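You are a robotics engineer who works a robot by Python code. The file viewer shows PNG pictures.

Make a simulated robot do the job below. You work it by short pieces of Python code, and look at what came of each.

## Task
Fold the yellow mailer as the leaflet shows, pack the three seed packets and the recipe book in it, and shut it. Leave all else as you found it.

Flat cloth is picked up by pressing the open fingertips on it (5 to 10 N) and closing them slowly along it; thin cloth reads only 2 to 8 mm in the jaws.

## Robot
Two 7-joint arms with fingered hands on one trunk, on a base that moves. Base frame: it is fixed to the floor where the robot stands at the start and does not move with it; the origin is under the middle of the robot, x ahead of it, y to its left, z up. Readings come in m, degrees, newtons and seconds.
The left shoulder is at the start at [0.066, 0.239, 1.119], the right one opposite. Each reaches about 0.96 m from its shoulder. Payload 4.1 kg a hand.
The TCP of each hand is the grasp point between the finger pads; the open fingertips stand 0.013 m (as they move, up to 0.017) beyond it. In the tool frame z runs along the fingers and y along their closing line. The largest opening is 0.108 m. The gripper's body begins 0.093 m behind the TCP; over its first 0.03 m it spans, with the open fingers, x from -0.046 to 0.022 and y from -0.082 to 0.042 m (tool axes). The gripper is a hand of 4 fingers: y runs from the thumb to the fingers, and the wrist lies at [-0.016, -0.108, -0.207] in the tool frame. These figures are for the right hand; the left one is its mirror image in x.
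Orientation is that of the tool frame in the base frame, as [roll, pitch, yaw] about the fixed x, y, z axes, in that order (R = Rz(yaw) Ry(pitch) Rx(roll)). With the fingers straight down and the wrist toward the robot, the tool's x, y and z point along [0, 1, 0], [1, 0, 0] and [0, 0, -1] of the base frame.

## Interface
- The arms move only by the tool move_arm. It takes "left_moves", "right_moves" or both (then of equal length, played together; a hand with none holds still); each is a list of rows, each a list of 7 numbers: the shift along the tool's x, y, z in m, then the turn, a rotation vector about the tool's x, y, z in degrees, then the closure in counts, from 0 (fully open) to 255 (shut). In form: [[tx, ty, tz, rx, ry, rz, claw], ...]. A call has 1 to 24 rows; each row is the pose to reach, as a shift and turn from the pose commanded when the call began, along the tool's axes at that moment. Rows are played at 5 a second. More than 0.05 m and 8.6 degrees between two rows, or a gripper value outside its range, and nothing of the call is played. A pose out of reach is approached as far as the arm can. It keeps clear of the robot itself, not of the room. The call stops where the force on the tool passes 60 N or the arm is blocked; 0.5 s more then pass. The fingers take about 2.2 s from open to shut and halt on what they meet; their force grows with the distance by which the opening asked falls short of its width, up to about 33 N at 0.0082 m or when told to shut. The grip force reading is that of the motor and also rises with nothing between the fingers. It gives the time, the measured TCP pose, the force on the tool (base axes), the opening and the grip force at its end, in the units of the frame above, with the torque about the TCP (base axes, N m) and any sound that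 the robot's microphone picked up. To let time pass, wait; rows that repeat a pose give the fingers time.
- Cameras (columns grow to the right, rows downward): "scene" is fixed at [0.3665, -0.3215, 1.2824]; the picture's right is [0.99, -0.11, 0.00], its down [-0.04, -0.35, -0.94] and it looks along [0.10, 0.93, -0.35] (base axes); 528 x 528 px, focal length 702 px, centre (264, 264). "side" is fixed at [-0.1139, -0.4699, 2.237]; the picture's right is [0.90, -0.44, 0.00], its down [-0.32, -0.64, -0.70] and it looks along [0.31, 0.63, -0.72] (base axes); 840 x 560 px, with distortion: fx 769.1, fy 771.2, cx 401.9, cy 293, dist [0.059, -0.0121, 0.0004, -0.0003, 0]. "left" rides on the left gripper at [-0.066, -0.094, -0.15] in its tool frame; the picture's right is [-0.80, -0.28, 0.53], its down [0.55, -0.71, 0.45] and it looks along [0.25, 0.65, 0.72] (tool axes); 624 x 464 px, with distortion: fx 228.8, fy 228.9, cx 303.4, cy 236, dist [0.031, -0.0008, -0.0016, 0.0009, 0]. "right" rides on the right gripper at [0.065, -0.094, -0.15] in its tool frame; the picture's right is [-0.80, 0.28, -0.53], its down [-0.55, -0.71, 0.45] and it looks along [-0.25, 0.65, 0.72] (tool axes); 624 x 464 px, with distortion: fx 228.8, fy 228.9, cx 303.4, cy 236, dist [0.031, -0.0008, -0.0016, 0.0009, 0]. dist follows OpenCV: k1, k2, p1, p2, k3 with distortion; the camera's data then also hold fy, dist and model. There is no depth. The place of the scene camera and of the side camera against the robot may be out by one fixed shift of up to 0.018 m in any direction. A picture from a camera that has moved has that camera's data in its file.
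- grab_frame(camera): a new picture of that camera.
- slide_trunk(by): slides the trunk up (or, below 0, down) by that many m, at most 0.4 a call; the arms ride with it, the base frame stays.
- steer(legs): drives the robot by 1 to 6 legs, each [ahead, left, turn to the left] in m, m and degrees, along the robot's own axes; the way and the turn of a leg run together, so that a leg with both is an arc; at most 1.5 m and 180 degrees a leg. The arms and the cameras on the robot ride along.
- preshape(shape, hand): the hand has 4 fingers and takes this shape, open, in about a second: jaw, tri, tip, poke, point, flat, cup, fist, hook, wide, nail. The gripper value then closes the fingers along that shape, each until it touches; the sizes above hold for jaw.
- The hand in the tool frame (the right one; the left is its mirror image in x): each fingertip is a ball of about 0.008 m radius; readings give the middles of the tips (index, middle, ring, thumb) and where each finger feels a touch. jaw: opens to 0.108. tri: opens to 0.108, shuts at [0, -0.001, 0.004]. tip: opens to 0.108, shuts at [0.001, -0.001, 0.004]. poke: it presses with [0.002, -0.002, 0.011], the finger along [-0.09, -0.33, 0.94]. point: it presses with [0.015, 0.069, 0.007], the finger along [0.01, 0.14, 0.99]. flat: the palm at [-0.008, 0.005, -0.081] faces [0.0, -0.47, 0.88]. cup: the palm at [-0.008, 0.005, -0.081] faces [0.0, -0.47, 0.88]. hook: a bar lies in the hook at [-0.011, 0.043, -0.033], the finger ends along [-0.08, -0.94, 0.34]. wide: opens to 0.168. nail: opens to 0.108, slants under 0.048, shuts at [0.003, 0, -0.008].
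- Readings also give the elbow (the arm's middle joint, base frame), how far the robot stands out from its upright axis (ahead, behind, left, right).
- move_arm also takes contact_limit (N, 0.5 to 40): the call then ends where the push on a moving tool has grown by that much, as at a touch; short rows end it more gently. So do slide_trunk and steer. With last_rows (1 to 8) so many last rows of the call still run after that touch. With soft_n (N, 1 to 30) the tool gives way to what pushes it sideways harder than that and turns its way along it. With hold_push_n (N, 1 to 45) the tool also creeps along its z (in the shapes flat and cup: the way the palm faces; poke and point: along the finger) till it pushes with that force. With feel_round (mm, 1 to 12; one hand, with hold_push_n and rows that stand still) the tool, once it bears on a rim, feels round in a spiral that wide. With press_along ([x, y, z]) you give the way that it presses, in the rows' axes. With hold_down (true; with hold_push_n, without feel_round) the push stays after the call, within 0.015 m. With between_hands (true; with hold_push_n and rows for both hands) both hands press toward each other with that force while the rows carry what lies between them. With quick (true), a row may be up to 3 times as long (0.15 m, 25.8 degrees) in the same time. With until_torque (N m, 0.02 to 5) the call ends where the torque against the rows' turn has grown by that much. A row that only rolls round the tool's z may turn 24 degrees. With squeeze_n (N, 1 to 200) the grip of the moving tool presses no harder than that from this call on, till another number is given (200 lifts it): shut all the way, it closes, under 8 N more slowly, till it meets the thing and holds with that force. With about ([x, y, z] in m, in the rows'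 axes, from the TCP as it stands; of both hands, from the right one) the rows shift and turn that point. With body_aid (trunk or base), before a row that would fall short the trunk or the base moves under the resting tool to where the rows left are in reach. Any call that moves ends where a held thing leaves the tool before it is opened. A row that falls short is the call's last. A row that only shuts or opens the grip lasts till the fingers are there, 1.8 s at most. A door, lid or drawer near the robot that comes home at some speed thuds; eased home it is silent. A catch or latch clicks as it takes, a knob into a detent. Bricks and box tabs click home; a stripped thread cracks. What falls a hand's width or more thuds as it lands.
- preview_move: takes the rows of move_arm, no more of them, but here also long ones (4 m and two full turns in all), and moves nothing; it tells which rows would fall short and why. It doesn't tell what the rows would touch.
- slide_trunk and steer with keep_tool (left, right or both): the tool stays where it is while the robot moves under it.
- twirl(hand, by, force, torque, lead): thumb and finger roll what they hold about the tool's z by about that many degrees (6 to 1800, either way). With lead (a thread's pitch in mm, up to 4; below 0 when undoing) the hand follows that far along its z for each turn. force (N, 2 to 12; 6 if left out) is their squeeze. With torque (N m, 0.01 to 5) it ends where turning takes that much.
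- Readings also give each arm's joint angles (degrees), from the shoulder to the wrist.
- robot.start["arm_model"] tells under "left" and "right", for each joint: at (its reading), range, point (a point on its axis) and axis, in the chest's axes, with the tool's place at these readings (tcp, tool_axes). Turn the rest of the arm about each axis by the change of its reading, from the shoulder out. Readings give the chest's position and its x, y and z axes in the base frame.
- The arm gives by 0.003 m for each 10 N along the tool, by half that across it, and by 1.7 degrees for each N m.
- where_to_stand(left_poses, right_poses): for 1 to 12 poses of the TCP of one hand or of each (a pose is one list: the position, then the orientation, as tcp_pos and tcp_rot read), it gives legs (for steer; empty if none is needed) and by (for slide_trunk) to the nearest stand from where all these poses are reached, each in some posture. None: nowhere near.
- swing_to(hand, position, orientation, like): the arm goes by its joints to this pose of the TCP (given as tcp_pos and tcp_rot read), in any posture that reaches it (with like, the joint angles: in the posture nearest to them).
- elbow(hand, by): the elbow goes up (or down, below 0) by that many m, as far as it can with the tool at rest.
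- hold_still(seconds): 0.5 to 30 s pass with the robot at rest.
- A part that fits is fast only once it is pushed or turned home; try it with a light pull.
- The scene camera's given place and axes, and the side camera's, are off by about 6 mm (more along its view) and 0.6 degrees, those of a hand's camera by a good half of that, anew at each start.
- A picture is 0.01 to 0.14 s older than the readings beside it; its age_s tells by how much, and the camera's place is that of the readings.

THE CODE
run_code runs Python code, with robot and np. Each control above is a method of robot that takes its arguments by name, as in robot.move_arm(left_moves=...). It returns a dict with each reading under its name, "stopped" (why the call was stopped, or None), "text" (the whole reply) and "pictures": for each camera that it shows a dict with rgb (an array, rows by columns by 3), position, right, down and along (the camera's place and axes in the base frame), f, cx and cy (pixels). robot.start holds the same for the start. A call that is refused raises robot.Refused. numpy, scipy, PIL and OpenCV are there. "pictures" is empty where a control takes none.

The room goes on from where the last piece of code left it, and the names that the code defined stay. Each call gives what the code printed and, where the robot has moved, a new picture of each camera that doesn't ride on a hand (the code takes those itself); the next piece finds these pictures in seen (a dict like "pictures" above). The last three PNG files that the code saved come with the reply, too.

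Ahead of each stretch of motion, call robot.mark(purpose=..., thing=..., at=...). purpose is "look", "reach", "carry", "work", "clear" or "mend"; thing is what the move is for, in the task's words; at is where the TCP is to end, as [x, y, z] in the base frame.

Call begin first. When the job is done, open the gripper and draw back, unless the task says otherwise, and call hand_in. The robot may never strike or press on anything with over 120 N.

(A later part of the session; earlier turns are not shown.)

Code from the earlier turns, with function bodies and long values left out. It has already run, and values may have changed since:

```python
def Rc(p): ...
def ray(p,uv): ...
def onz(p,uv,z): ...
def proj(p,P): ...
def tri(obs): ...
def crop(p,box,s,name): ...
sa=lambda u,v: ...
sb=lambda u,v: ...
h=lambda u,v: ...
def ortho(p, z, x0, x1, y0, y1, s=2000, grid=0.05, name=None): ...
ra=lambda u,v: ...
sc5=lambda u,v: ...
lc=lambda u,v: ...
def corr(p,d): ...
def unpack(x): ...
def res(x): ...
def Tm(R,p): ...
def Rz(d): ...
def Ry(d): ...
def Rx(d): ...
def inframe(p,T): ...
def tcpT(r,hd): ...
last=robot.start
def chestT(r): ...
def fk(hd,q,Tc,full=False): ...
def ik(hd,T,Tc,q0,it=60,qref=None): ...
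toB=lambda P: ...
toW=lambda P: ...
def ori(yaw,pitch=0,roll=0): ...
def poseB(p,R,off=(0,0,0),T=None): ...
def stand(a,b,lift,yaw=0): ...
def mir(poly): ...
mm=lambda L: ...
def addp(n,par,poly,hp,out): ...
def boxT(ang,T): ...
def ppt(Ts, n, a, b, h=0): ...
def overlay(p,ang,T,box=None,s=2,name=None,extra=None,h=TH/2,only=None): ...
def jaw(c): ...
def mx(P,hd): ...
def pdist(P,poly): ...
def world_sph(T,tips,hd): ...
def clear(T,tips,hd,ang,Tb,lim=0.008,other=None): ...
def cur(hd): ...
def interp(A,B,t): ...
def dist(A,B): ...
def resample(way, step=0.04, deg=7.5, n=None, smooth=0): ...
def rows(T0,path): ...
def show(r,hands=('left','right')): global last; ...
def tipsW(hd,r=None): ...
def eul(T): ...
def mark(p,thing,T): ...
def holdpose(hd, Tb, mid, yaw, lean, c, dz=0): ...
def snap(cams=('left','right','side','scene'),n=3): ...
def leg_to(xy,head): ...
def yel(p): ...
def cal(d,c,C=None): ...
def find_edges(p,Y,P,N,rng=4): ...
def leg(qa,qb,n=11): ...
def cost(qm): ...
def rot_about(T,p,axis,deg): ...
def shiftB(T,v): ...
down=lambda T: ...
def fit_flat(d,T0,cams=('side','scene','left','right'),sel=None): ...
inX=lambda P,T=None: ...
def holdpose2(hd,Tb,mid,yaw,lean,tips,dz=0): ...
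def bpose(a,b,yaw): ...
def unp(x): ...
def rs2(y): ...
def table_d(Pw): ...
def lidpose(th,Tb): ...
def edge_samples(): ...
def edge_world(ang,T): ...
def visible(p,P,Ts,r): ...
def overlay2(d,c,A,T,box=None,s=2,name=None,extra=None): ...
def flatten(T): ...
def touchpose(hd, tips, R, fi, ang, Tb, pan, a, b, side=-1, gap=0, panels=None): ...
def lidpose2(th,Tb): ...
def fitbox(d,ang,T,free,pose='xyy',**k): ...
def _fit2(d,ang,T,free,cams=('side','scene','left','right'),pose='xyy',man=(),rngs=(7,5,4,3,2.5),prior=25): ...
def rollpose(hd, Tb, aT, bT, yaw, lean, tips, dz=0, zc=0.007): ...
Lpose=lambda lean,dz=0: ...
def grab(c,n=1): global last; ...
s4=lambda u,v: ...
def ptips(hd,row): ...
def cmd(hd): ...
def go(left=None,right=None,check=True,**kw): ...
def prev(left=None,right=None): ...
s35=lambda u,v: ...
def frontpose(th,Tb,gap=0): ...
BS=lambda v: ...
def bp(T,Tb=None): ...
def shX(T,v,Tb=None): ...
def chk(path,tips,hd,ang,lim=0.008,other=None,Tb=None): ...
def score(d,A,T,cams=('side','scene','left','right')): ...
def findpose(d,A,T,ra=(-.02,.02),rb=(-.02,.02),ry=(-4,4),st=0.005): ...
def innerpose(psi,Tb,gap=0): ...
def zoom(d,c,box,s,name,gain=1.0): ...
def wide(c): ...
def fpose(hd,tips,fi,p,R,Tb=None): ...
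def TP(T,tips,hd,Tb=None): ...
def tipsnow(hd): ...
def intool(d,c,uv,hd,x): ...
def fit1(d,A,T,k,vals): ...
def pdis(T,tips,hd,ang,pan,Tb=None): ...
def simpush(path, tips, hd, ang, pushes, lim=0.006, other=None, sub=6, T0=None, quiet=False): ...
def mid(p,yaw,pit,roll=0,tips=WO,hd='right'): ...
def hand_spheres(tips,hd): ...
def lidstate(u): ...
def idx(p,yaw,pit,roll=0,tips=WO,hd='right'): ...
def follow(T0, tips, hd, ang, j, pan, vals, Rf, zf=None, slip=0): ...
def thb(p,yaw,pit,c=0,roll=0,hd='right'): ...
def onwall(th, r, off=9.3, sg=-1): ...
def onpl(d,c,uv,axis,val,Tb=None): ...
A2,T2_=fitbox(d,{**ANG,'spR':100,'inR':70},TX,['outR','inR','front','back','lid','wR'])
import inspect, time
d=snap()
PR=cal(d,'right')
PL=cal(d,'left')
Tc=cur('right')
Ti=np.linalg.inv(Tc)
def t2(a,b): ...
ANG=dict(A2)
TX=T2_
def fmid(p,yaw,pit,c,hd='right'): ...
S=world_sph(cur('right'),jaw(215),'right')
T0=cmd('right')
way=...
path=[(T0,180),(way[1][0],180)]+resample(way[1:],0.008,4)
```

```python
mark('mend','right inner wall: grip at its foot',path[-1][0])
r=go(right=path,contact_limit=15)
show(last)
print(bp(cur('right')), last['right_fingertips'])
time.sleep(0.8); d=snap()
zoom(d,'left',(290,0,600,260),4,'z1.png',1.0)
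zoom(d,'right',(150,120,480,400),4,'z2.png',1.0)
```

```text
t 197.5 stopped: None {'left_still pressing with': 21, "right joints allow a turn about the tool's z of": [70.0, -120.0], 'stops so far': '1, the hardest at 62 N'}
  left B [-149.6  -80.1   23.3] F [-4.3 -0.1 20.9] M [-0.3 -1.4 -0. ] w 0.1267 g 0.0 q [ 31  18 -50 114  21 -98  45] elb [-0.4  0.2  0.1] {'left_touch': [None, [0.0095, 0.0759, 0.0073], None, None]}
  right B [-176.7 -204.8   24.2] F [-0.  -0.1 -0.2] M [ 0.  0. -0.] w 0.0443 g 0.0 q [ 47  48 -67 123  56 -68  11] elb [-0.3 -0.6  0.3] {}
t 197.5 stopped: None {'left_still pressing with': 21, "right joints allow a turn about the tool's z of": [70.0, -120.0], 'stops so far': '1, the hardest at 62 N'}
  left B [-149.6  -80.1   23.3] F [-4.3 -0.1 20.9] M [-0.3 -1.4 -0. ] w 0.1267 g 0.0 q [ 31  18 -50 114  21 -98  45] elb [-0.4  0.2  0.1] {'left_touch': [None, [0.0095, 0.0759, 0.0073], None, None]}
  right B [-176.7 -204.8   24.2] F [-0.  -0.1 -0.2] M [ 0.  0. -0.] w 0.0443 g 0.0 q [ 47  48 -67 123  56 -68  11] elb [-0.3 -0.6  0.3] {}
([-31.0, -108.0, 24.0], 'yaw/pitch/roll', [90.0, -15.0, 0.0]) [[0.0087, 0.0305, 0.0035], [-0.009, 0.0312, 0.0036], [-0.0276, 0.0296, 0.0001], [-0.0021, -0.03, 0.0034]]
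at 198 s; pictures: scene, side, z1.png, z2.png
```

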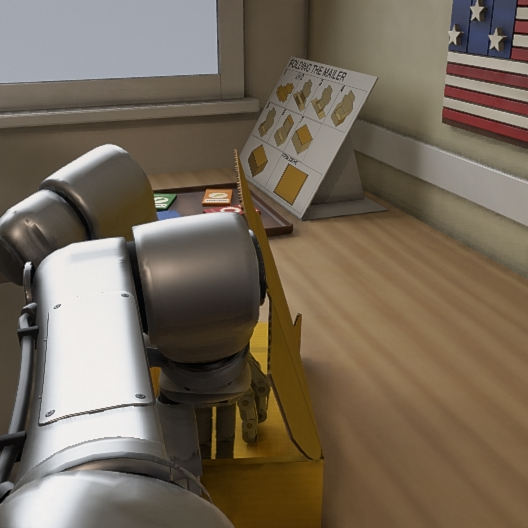

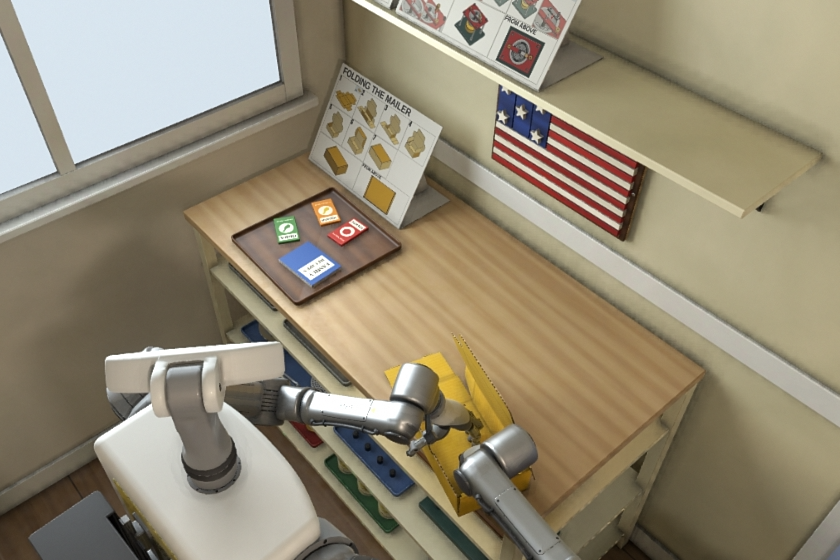

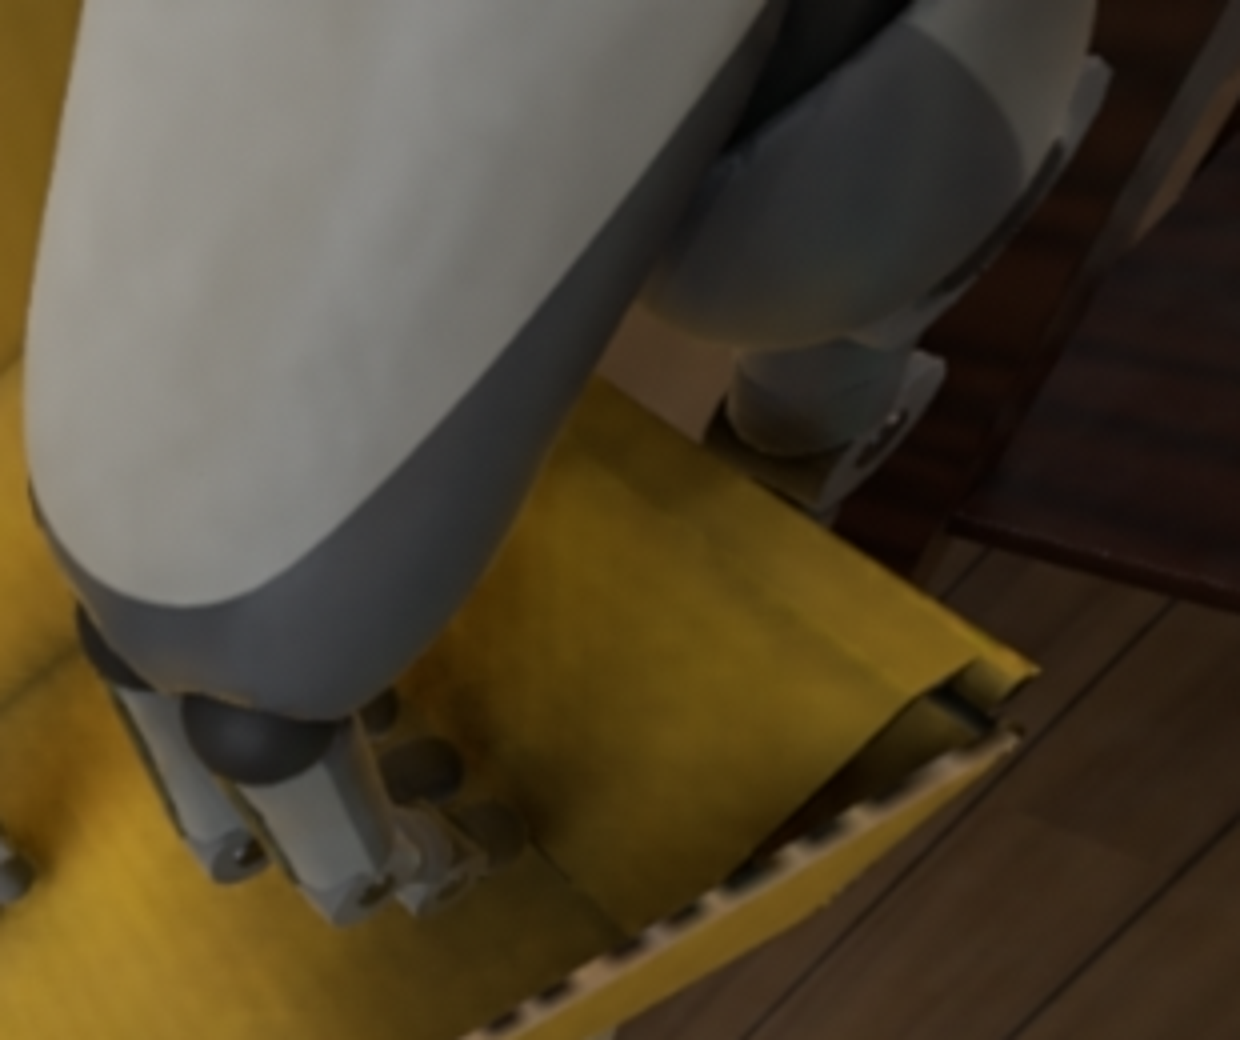

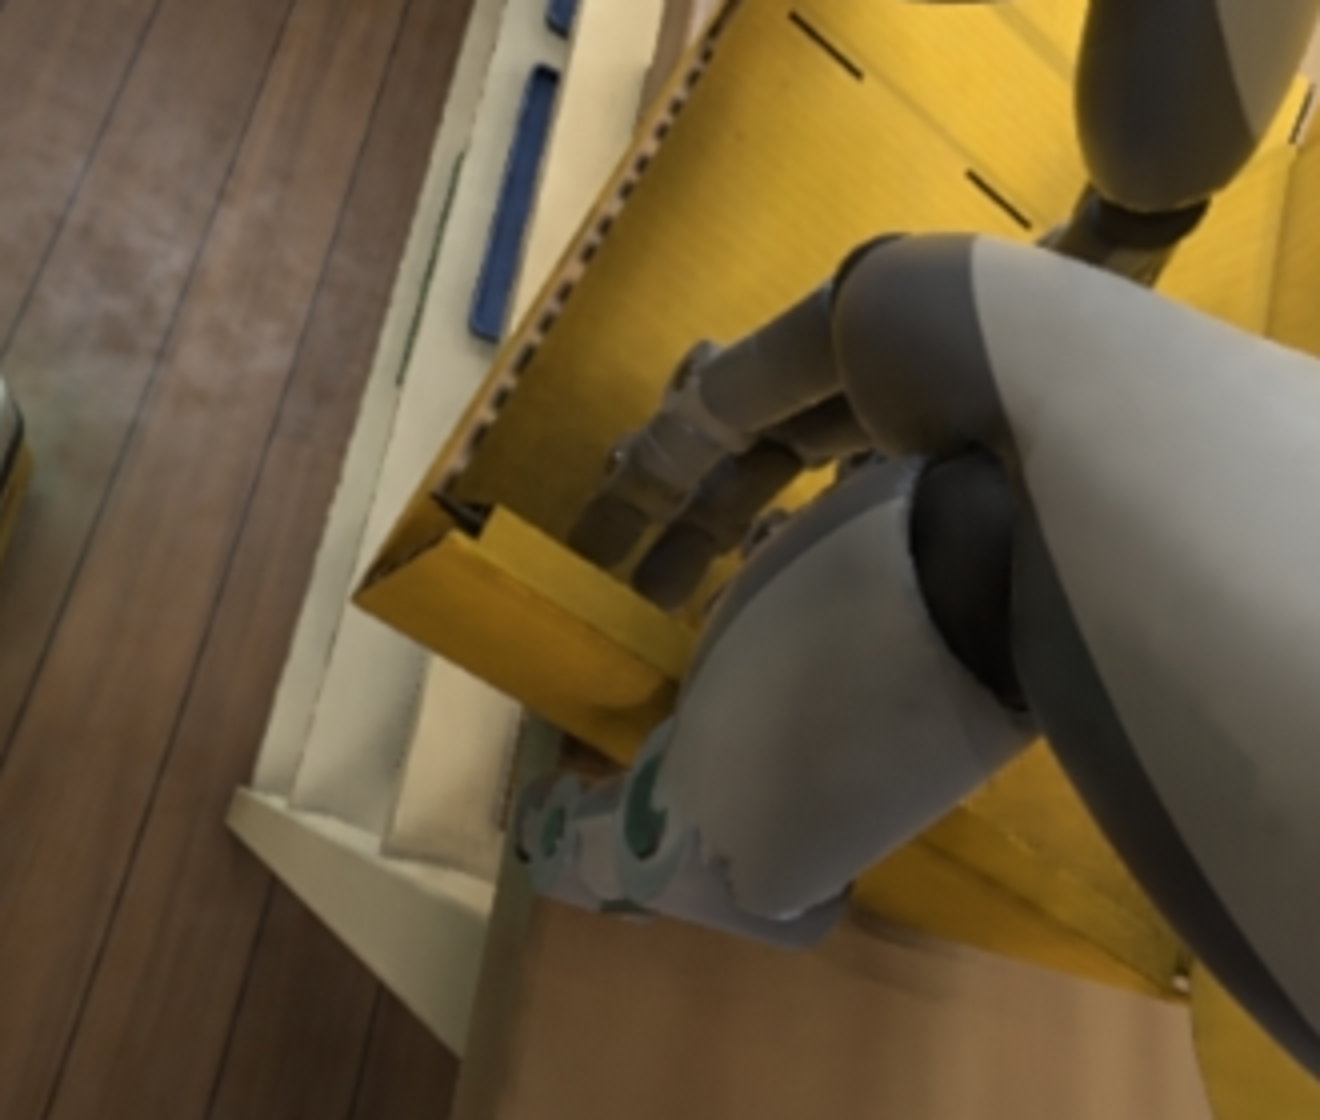

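```python
T0=cmd('right')
mark('work','right inner wall: press its foot out to the slots',T0)
r=go(right=[(T0,255)]*5)
print(bp(cur('right')), last['right_fingertips'], [k for k in last if 'sound' in k or 'hear' in k])
print(last['text'][:300])
time.sleep(0.8); d=snap()
zoom(d,'left',(290,0,600,260),4,'z1.png',1.0)
zoom(d,'right',(150,120,480,400),4,'z2.png',1.0)
```

```text
t 200.4 stopped: None {'left_mean force': [-3.74, 0.64, 20.36], 'left_still pressing with': 21, 'right_mean force': [-0.03, -2.06, 0.16], "right joints allow a turn about the tool's z of": [70.0, -120.0], 'stops so far': '1, the hardest at 62 N'}
  left B [-148.7  -79.8   23.4] F [-0.   4.3 20.1] M [-0.3 -1.4  0.3] w 0.1268 g 0.0 q [ 31  18 -50 114  20 -98  45] elb [-0.4  0.2  0.1] {'left_touch': [None, [0.007, 0.0773, 0.0065], None, None]}
  right B [-176.8 -207.2   21.8] F [-1.1 -6.2 -0.5] M [ 0.1 -0.  -0.1] w 0.0149 g 32.8 q [ 46  48 -67 123  56 -68  11] elb [-0.3 -0.6  0.3] {'right_touch': [[0.0086, 0.0102, 0.004], [-0.0094, 0.0099, 0.0034], [-0.0269, 0.0069, -0.0002], [0.0007, -0.0017, -0.0013]]}
([-30.0, -110.0, 22.0], 'yaw/pitch/roll', [90.0, -15.0, 0.0]) [[0.0084, 0.0142, 0.0037], [-0.0085, 0.0145, 0.0019], [-0.0279, 0.0132, -0.001], [0.002, -0.0066, -0.0003]] []
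t: 200.4
left_tcp_pos: [0.3499, 0.2656, 0.8661]
left_tcp_rot: [-167.2, -0.9, 86.9]
left_wrist_force: [-1.3, 4.1, 20.1]
left_mean force: [-3.74, 0.64, 20.36]
left_still pressing with: 21
left_torque: [0.18, -1.44, 0.28]
left_width: 0.1268
left_grasp_force: 0.0
left_shape: wide
left_fingertips: [[-0.0
at 200 s; pictures: scene, side, z1.png, z2.png
```

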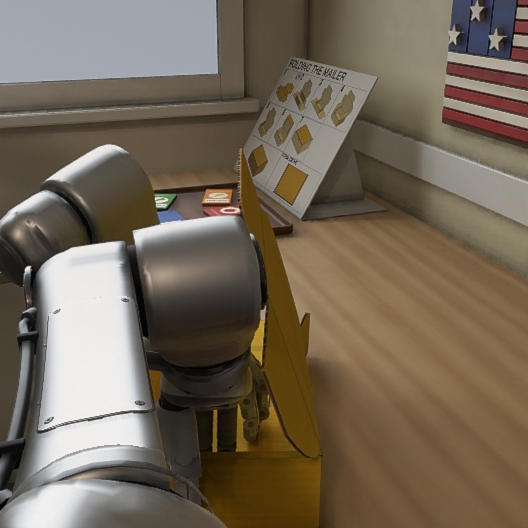

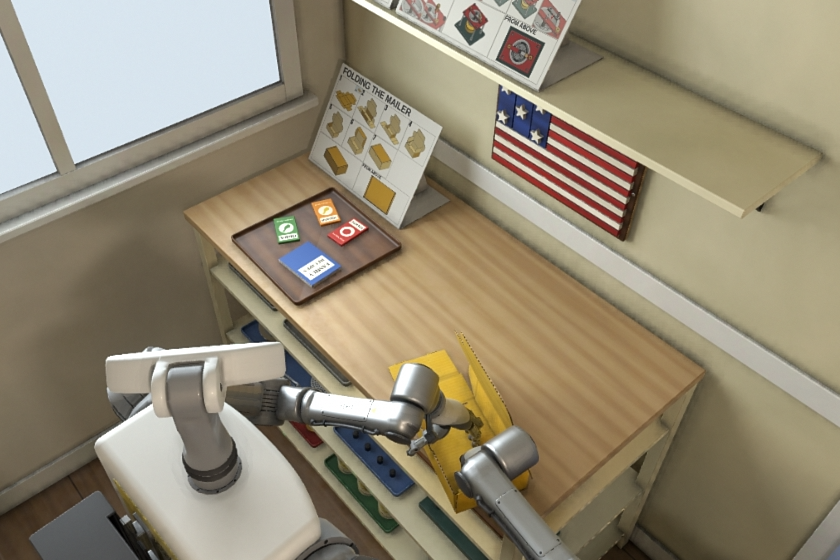

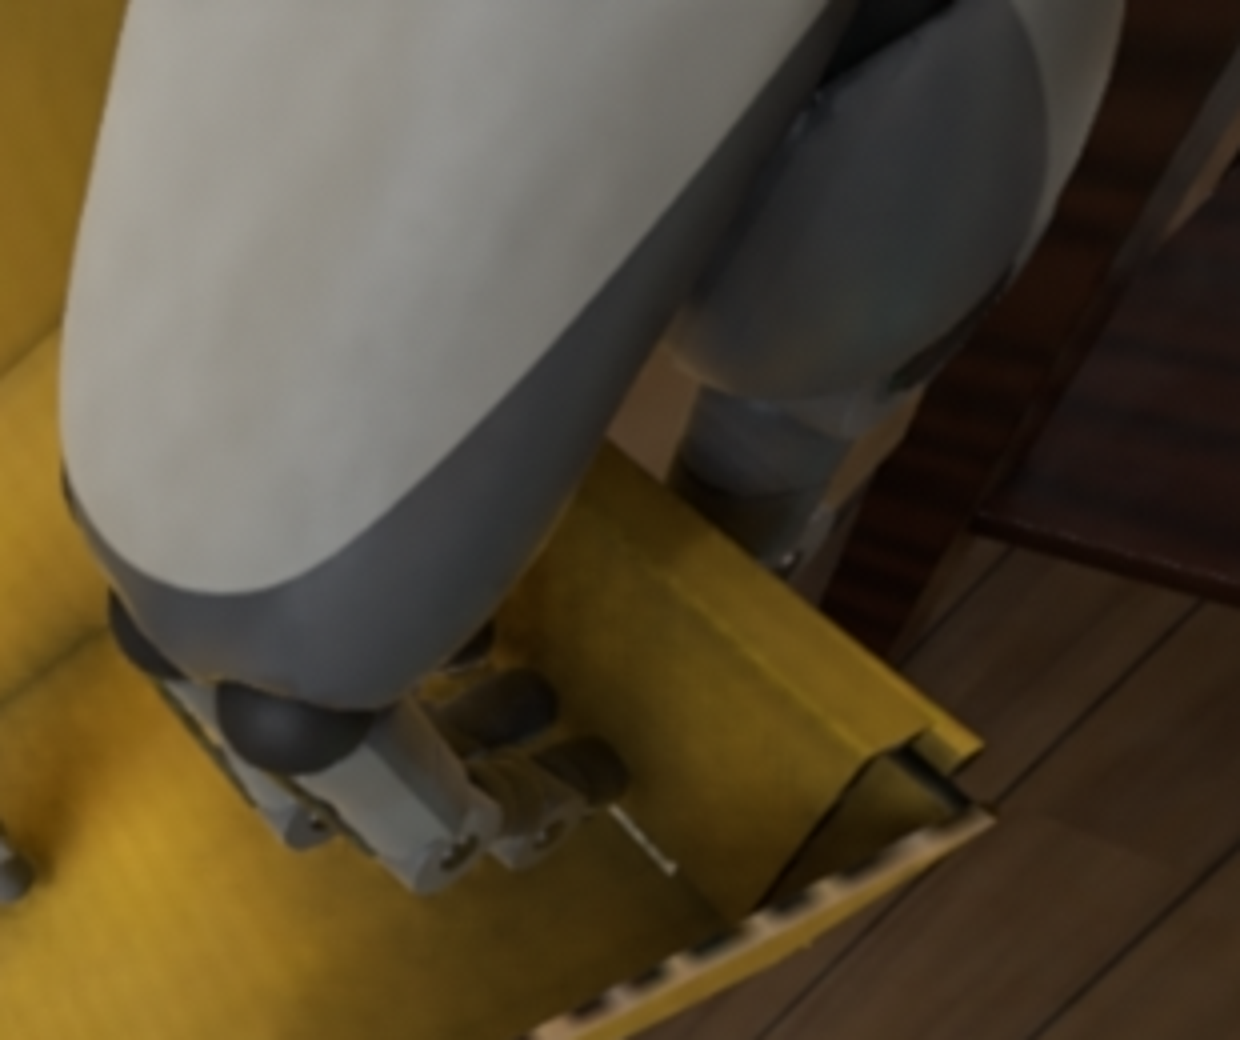

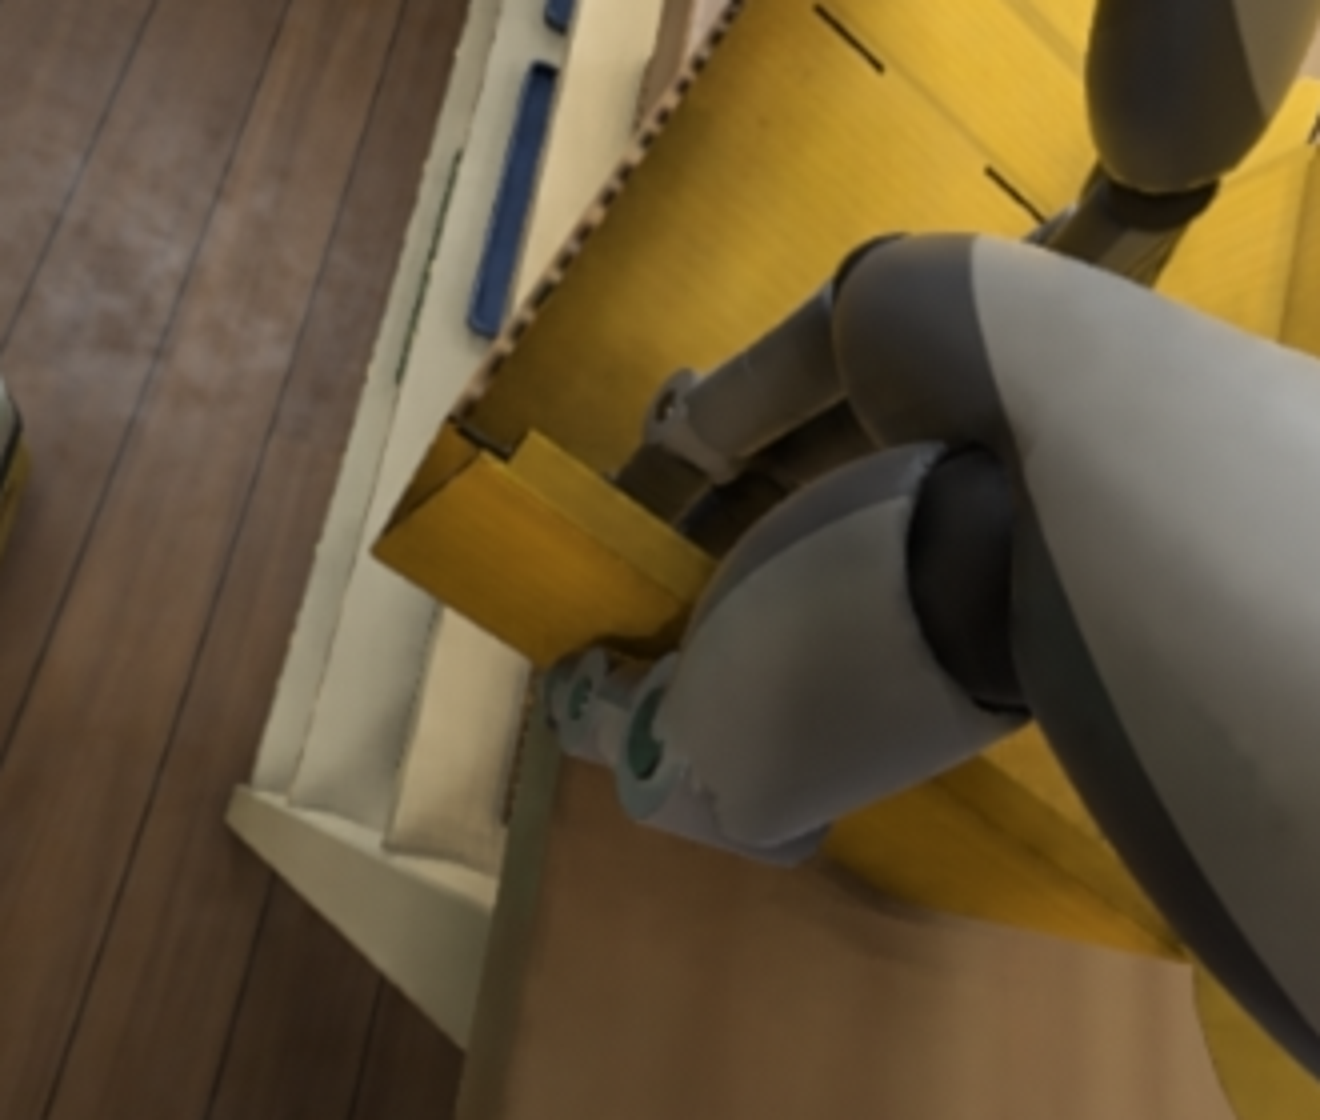

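```python
print(last['text'][300:])
ANG.update(spR=85,inR=95)
Tn=findpose(d,ANG,TX,ra=(-0.01,0.01),rb=(-0.005,0.015),ry=(-5,3),st=0.0025)
print(Tn)
```

```text
082, 0.0728, -0.0023], [0.0097, 0.0742, -0.0023], [0.0274, 0.0723, -0.006], [0.0072, -0.0711, -0.0037]]
left_touch: [-, [0.007, 0.0773, 0.0065], -, -]
left_joint angles: [31.3, 18.3, -50.2, 114.1, 20.1, -97.9, 45.1]
left_elbow: [0.0466, 0.4795, 0.9642]
right_tcp_pos: [0.361, 0.1356, 0.8645]
right_tcp_rot: [-165.0, 0.0, 177.4]
right_wrist_force: [0.8, -6.2, -0.5]
right_mean force: [-0.03, -2.06, 0.16]
right_torque: [0.11, -0.01, -0.05]
right_width: 0.0149
right_grasp_force: 32.8
right_shape: jaw
right_fingertips: [[0.0084, 0.0142, 0.0037], [-0.0085, 0.0145, 0.0019], [-0.0279, 0.0132, -0.001], [0.002, -0.0066, -0.0003]]
right_touch: [[0.0086, 0.0102, 0.004], [-0.0094, 0.0099, 0.0034], [-0.0269, 0.0069, -0.0002], [0.0007, -0.0017, -0.0013]]
right_joint angles: [46.5, 47.9, -67.1, 122.8, 56.1, -67.9, 10.7]
right_elbow: [0.3224, -0.2558, 1.1075]
right joints allow a turn about the tool's z of: [70.0, -120.0]
trunk travel left (down, up): [-0.774, 0.166]
robot x, y, heading: [-0.1423, 0.0892, 17.6]
stands out: [0.624, 0.289, 0.387, 0.538]
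chest position: [-0.1409, 0.0876, 1.268]
chest axes: [[0.9544, 0.2986, -0.0015], [-0.2986, 0.9544, 0.0009], [0.0017, -0.0004, 1.0]]
stops so far: 1, the hardest at 62 N
[(np.float64(52.5), 3, 2, np.float64(-2.0)), (np.float64(52.4), 3, 5, np.float64(-2.0)), (np.float64(50.6), 3, 0, np.float64(-2.0)), (np.float64(49.6), 3, 8, np.float64(-2.0))]
[[ 1.   0.1  0.   0.4]
 [-0.1  1.   0.   0.2]
 [ 0.   0.   1.   0.8]
 [ 0.   0.   0.   1. ]]
at 200 s; pictures: none, as the robot has not moved
```

```python
np.set_printoptions(precision=4,suppress=True,linewidth=180)
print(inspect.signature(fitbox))
res=fitbox(d,ANG,Tn,['outR','front','back','lid','wR'])
print(res)
```

```text
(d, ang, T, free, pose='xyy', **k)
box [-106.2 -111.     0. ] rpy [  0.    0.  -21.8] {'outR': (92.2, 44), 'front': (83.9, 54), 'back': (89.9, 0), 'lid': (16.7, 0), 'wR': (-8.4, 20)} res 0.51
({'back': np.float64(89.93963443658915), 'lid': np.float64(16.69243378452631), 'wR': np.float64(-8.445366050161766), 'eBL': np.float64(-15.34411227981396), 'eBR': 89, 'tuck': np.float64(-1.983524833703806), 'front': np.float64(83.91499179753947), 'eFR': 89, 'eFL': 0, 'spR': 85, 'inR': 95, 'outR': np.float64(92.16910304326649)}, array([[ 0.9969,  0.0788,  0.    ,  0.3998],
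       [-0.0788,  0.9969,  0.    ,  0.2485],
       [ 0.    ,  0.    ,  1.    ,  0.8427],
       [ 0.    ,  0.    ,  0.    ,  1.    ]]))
at 200 s; pictures: none, as the robot has not moved
```

```python
zoom(d,'left',(430,150,560,260),9,'z1.png',1.3)
zoom(d,'right',(230,205,340,305),10,'z2.png',1.3)
```

```text
at 200 s; pictures: z1.png, z2.png
```

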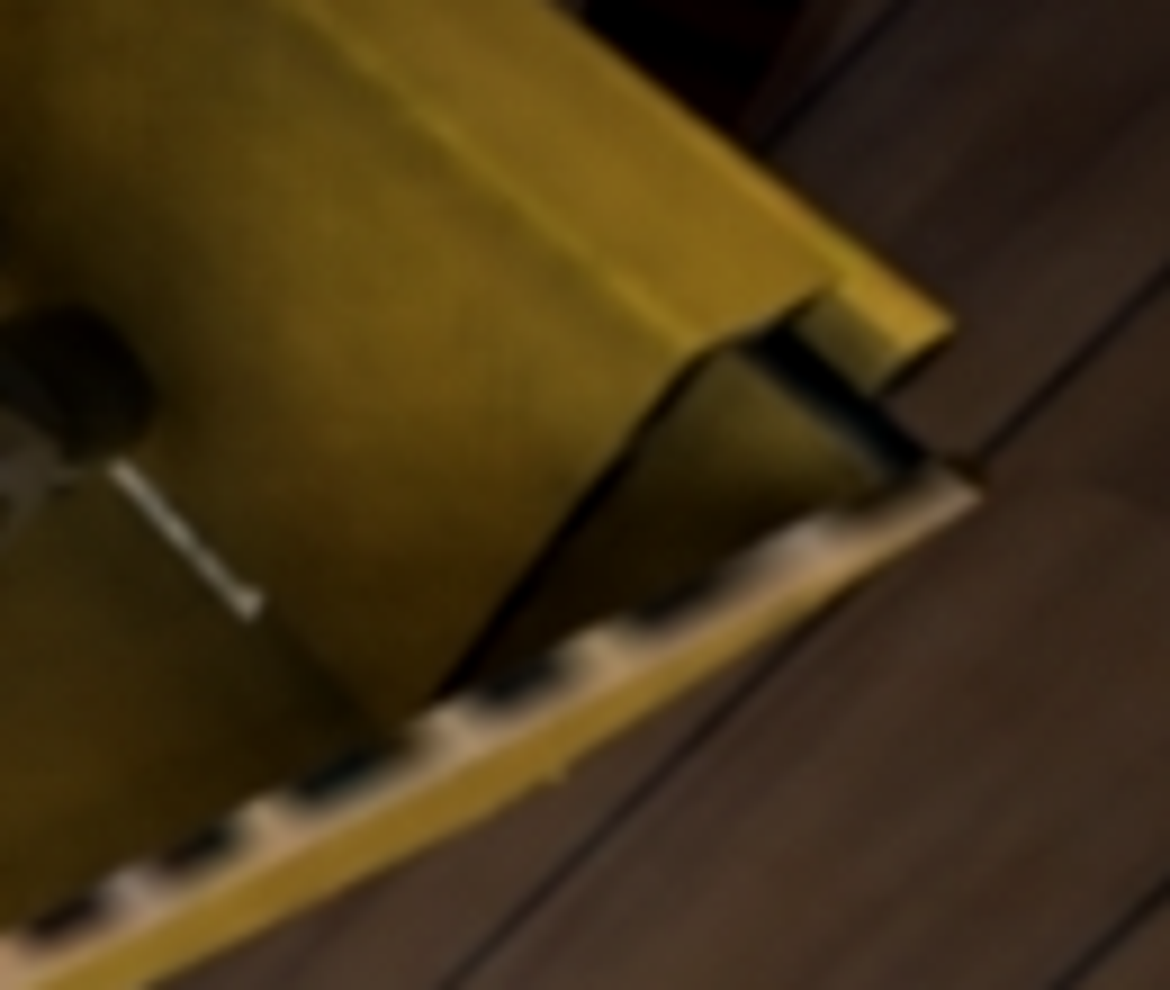

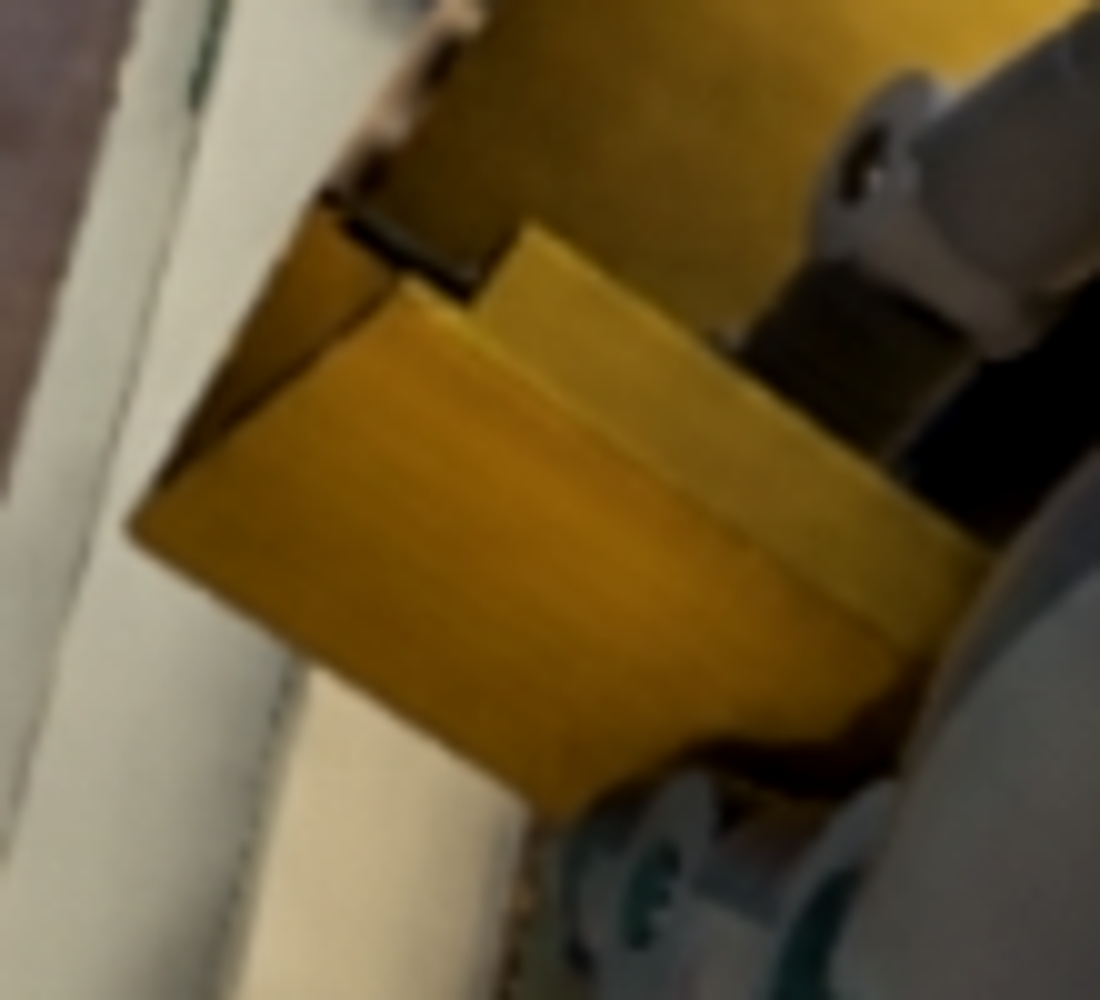

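```python
ANG,TX=res
PR=cal(d,'right'); PL=cal(d,'left')
def t3(a,b):
    P,e=tri([(PR,a),(PL,b)]); Ti=np.linalg.inv(TX)
    return ((Ti[:3,:3]@P+Ti[:3,3])*1000).round(1), e
print('outer top',t3((270.5,233),(535.6,185.8)))
print('spine outer',t3((277,236.2),(522.8,180.9)))
print('spine inner',t3((283,227),(507.8,188.9)))
print('front top',t3((262.5,224),(538.5,204.5)))
print(bp(cur('right'),TX), bp(cmd('right'),TX), bp(cur('left'),TX))
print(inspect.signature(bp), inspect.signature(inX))
```

```text
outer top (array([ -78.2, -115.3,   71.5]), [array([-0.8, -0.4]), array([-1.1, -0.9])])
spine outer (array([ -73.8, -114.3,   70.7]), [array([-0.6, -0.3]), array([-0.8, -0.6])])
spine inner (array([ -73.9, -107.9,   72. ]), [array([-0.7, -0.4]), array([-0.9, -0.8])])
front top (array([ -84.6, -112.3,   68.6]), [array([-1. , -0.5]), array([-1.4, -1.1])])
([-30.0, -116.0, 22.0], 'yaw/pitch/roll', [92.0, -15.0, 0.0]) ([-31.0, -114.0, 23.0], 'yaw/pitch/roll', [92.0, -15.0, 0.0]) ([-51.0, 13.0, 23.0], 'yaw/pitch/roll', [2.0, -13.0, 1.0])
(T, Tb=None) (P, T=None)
at 200 s; pictures: scene, side
```

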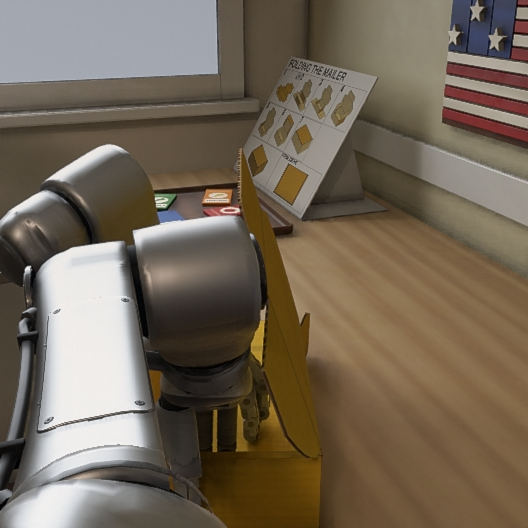

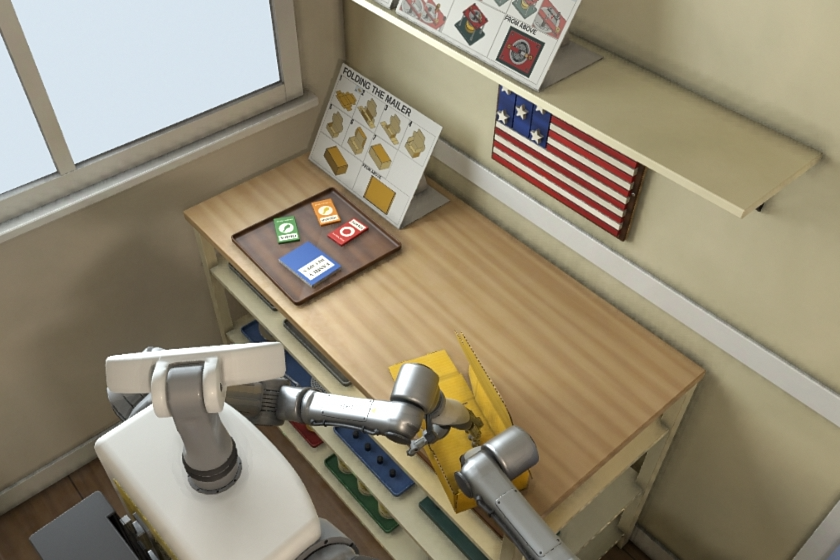

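```python
T0=cmd('right')
path=[(shX(T0,(0,0,-0.002*k)),255) for k in (1,2,3)]+[(shX(T0,(0,0,-0.006)),255)]
mark('work','right inner wall: press it down into the slots',path[-1][0])
r=go(right=path,contact_limit=30)
print(bp(cur('right')), last['right_fingertips'])
print([l for l in last['text'].split('\n') if not l.startswith(('left_','right_','chest','stands','robot x','trunk'))])
time.sleep(0.8); d=snap()
zoom(d,'left',(430,150,560,260),9,'z1.png',1.3)
zoom(d,'right',(230,205,340,305),10,'z2.png',1.3)
```

```text
t 201.7 stopped: None {'left_still pressing with': 21, "right joints allow a turn about the tool's z of": [70.0, -120.0], 'stops so far': '1, the hardest at 62 N'}
  left B [-147.1  -79.1   23.6] F [ 3.9  3.7 19.8] M [-0.26 -1.45  0.33] w 0.1272 g 0.0 q [ 31  18 -50 114  20 -98  45] elb [-0.37  0.21  0.12] {'left_touch': [None, [0.0079, 0.0769, 0.006], None, None]}
  right B [-177.1 -206.9   21.2] F [-2.2 -6.4 12.7] M [ 0.14 -0.01 -0.02] w 0.0149 g 33.3 q [ 46  48 -67 123  56 -68  10] elb [-0.33 -0.57  0.26] {'right_touch': [[0.009, 0.0086, 0.0032], [-0.0089, 0.0081, 0.0041], [-0.0272, 0.0068, 0.0004], [0.0007, -0.0018, -0.0015]]}
([-30.0, -115.0, 21.0], 'yaw/pitch/roll', [92.0, -15.0, -0.0]) [[0.009, 0.0133, 0.0029], [-0.0093, 0.0142, 0.0009], [-0.0284, 0.0121, -0.0017], [0.0021, -0.0071, 0.0012]]
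['t: 201.7', "right joints allow a turn about the tool's z of: [70.0, -120.0]", 'stops so far: 1, the hardest at 62 N']
at 202 s; pictures: scene, side, z1.png, z2.png
```

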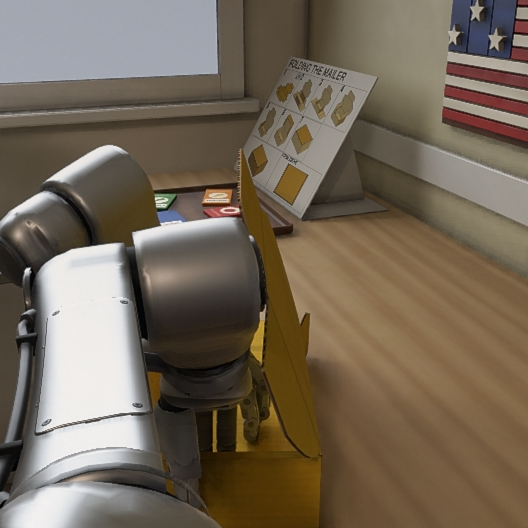

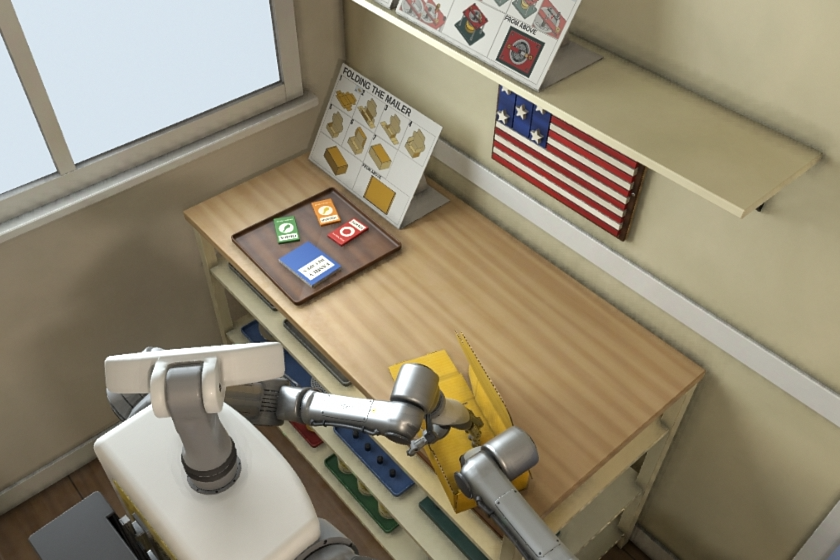

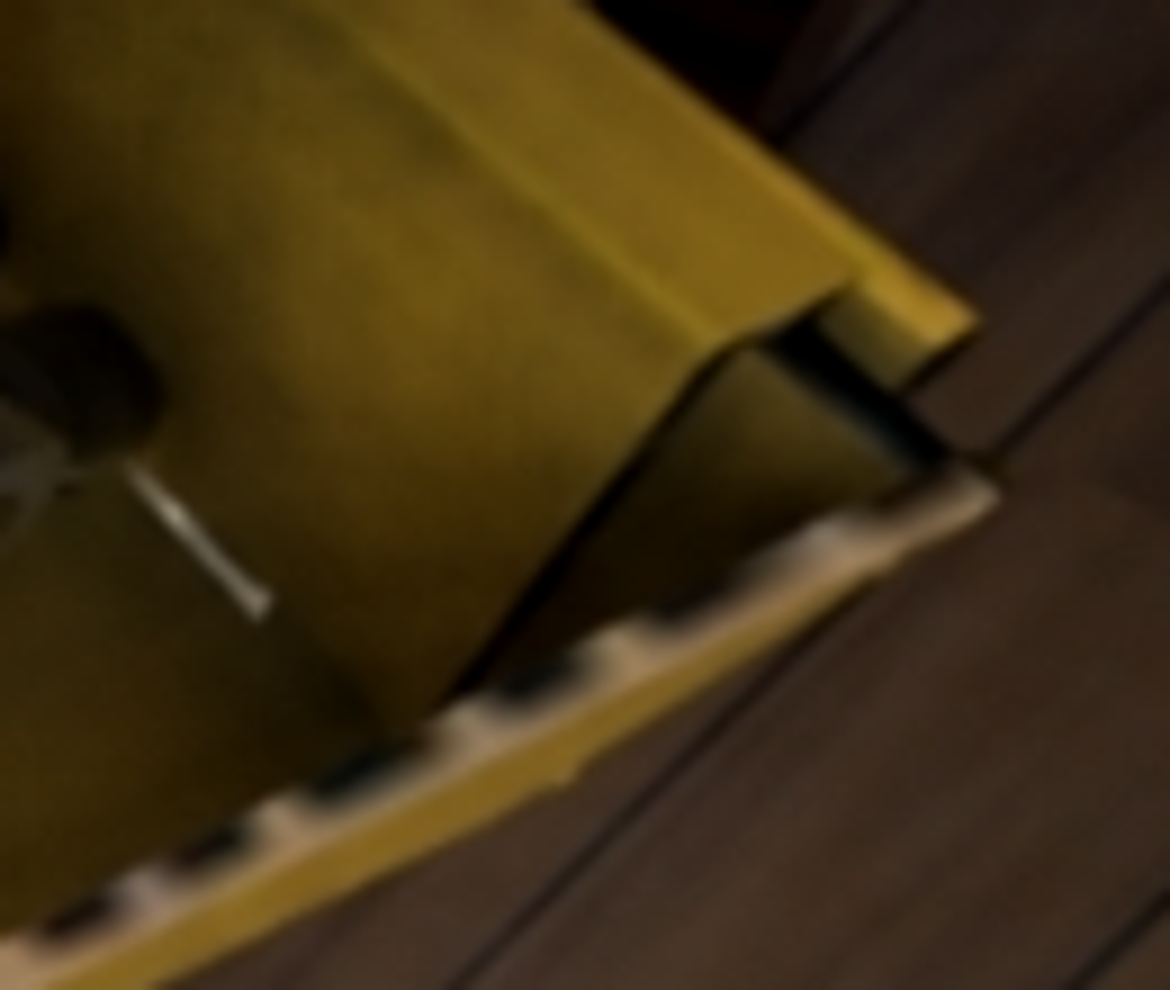

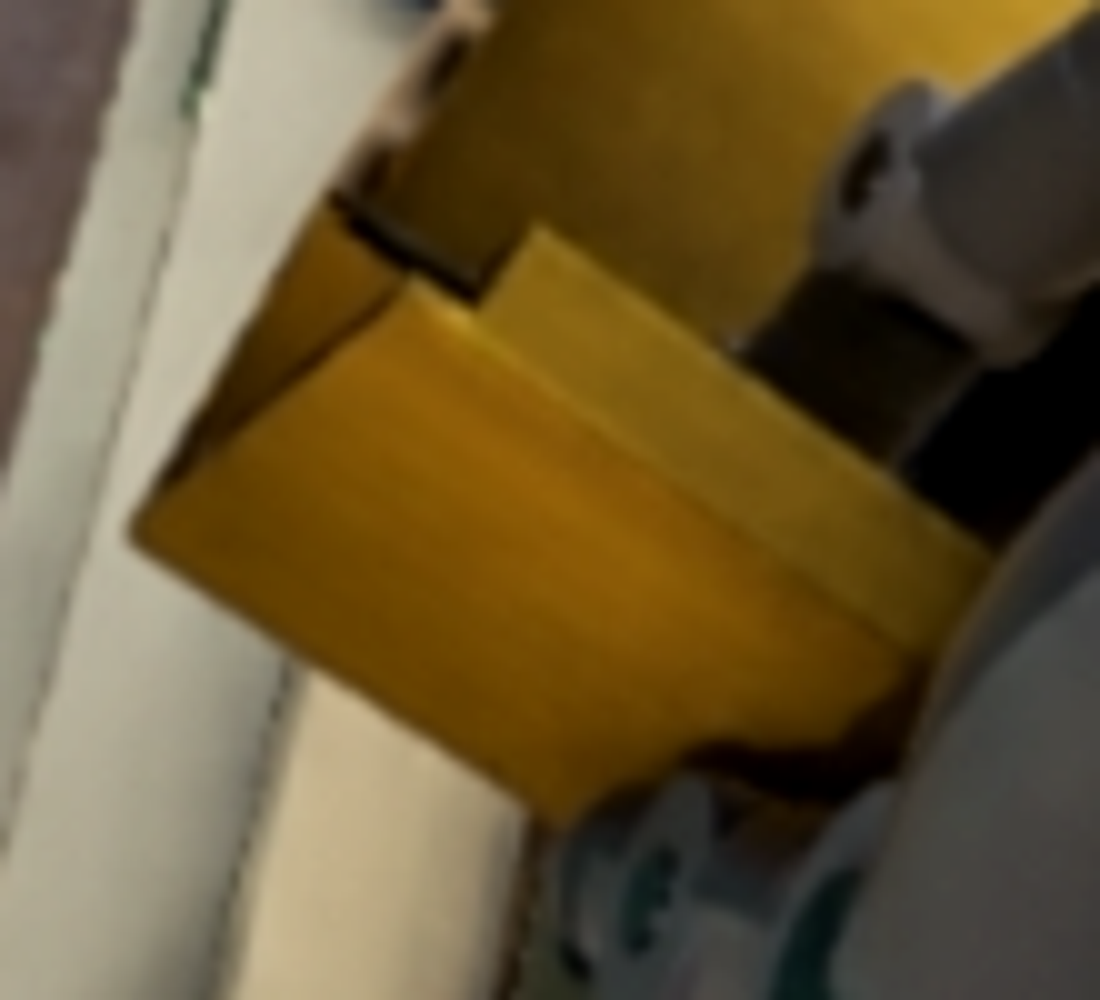

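```python
T0=cmd('right')
r=go(right=[(T0,255)]*6,squeeze_n=10)
def extra():
    print([l for l in last['text'].split('\n') if not l.startswith(('left_','right_','chest','stands','robot x','trunk','right joints','left joints'))])
print(bp(cur('right')), last['right_fingertips']); extra()
time.sleep(0.8); d=snap()
zoom(d,'left',(430,150,560,260),9,'z1.png',1.3)
zoom(d,'right',(230,205,340,305),10,'z2.png',1.3)
```

```text
t 203.4 stopped: None {'left_mean force': [2.9, 4.44, 20.14], 'left_still pressing with': 21, 'right_mean force': [-0.14, -2.79, 8.5], "right joints allow a turn about the tool's z of": [70.0, -120.0], 'heard': 'click, click', 'stops so far': '1, the hardest at 62 N'}
  left B [-146.8  -80.9   22.9] F [ 4.9  2.9 20.6] M [-0.3  -1.58  0.32] w 0.1271 g 0.1 q [ 31  18 -50 114  20 -98  45] elb [-0.38  0.22  0.12] {'left_touch': [None, [0.0087, 0.0761, 0.0057], None, None]}
  right B [-176.3 -206.3   19.5] F [-0.9 -1.7  6.9] M [ 0.01 -0.01  0.02] w 0.0162 g 10.5 q [ 46  48 -67 122  56 -68  10] elb [-0.33 -0.57  0.26] {'right_touch': [[0.009, 0.0081, 0.0051], [-0.0102, 0.0074, 0.0031], None, [0.0005, -0.0038, -0.0001]]}
([-30.0, -115.0, 20.0], 'yaw/pitch/roll', [92.0, -15.0, 0.0]) [[0.0086, 0.0145, 0.0035], [-0.0098, 0.0138, 0.0004], [-0.0286, 0.0144, 0.0001], [0.0006, -0.0089, 0.0016]]
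['t: 203.4', 'heard: click, click', 'stops so far: 1, the hardest at 62 N']
at 203 s; pictures: scene, side, z1.png, z2.png
```

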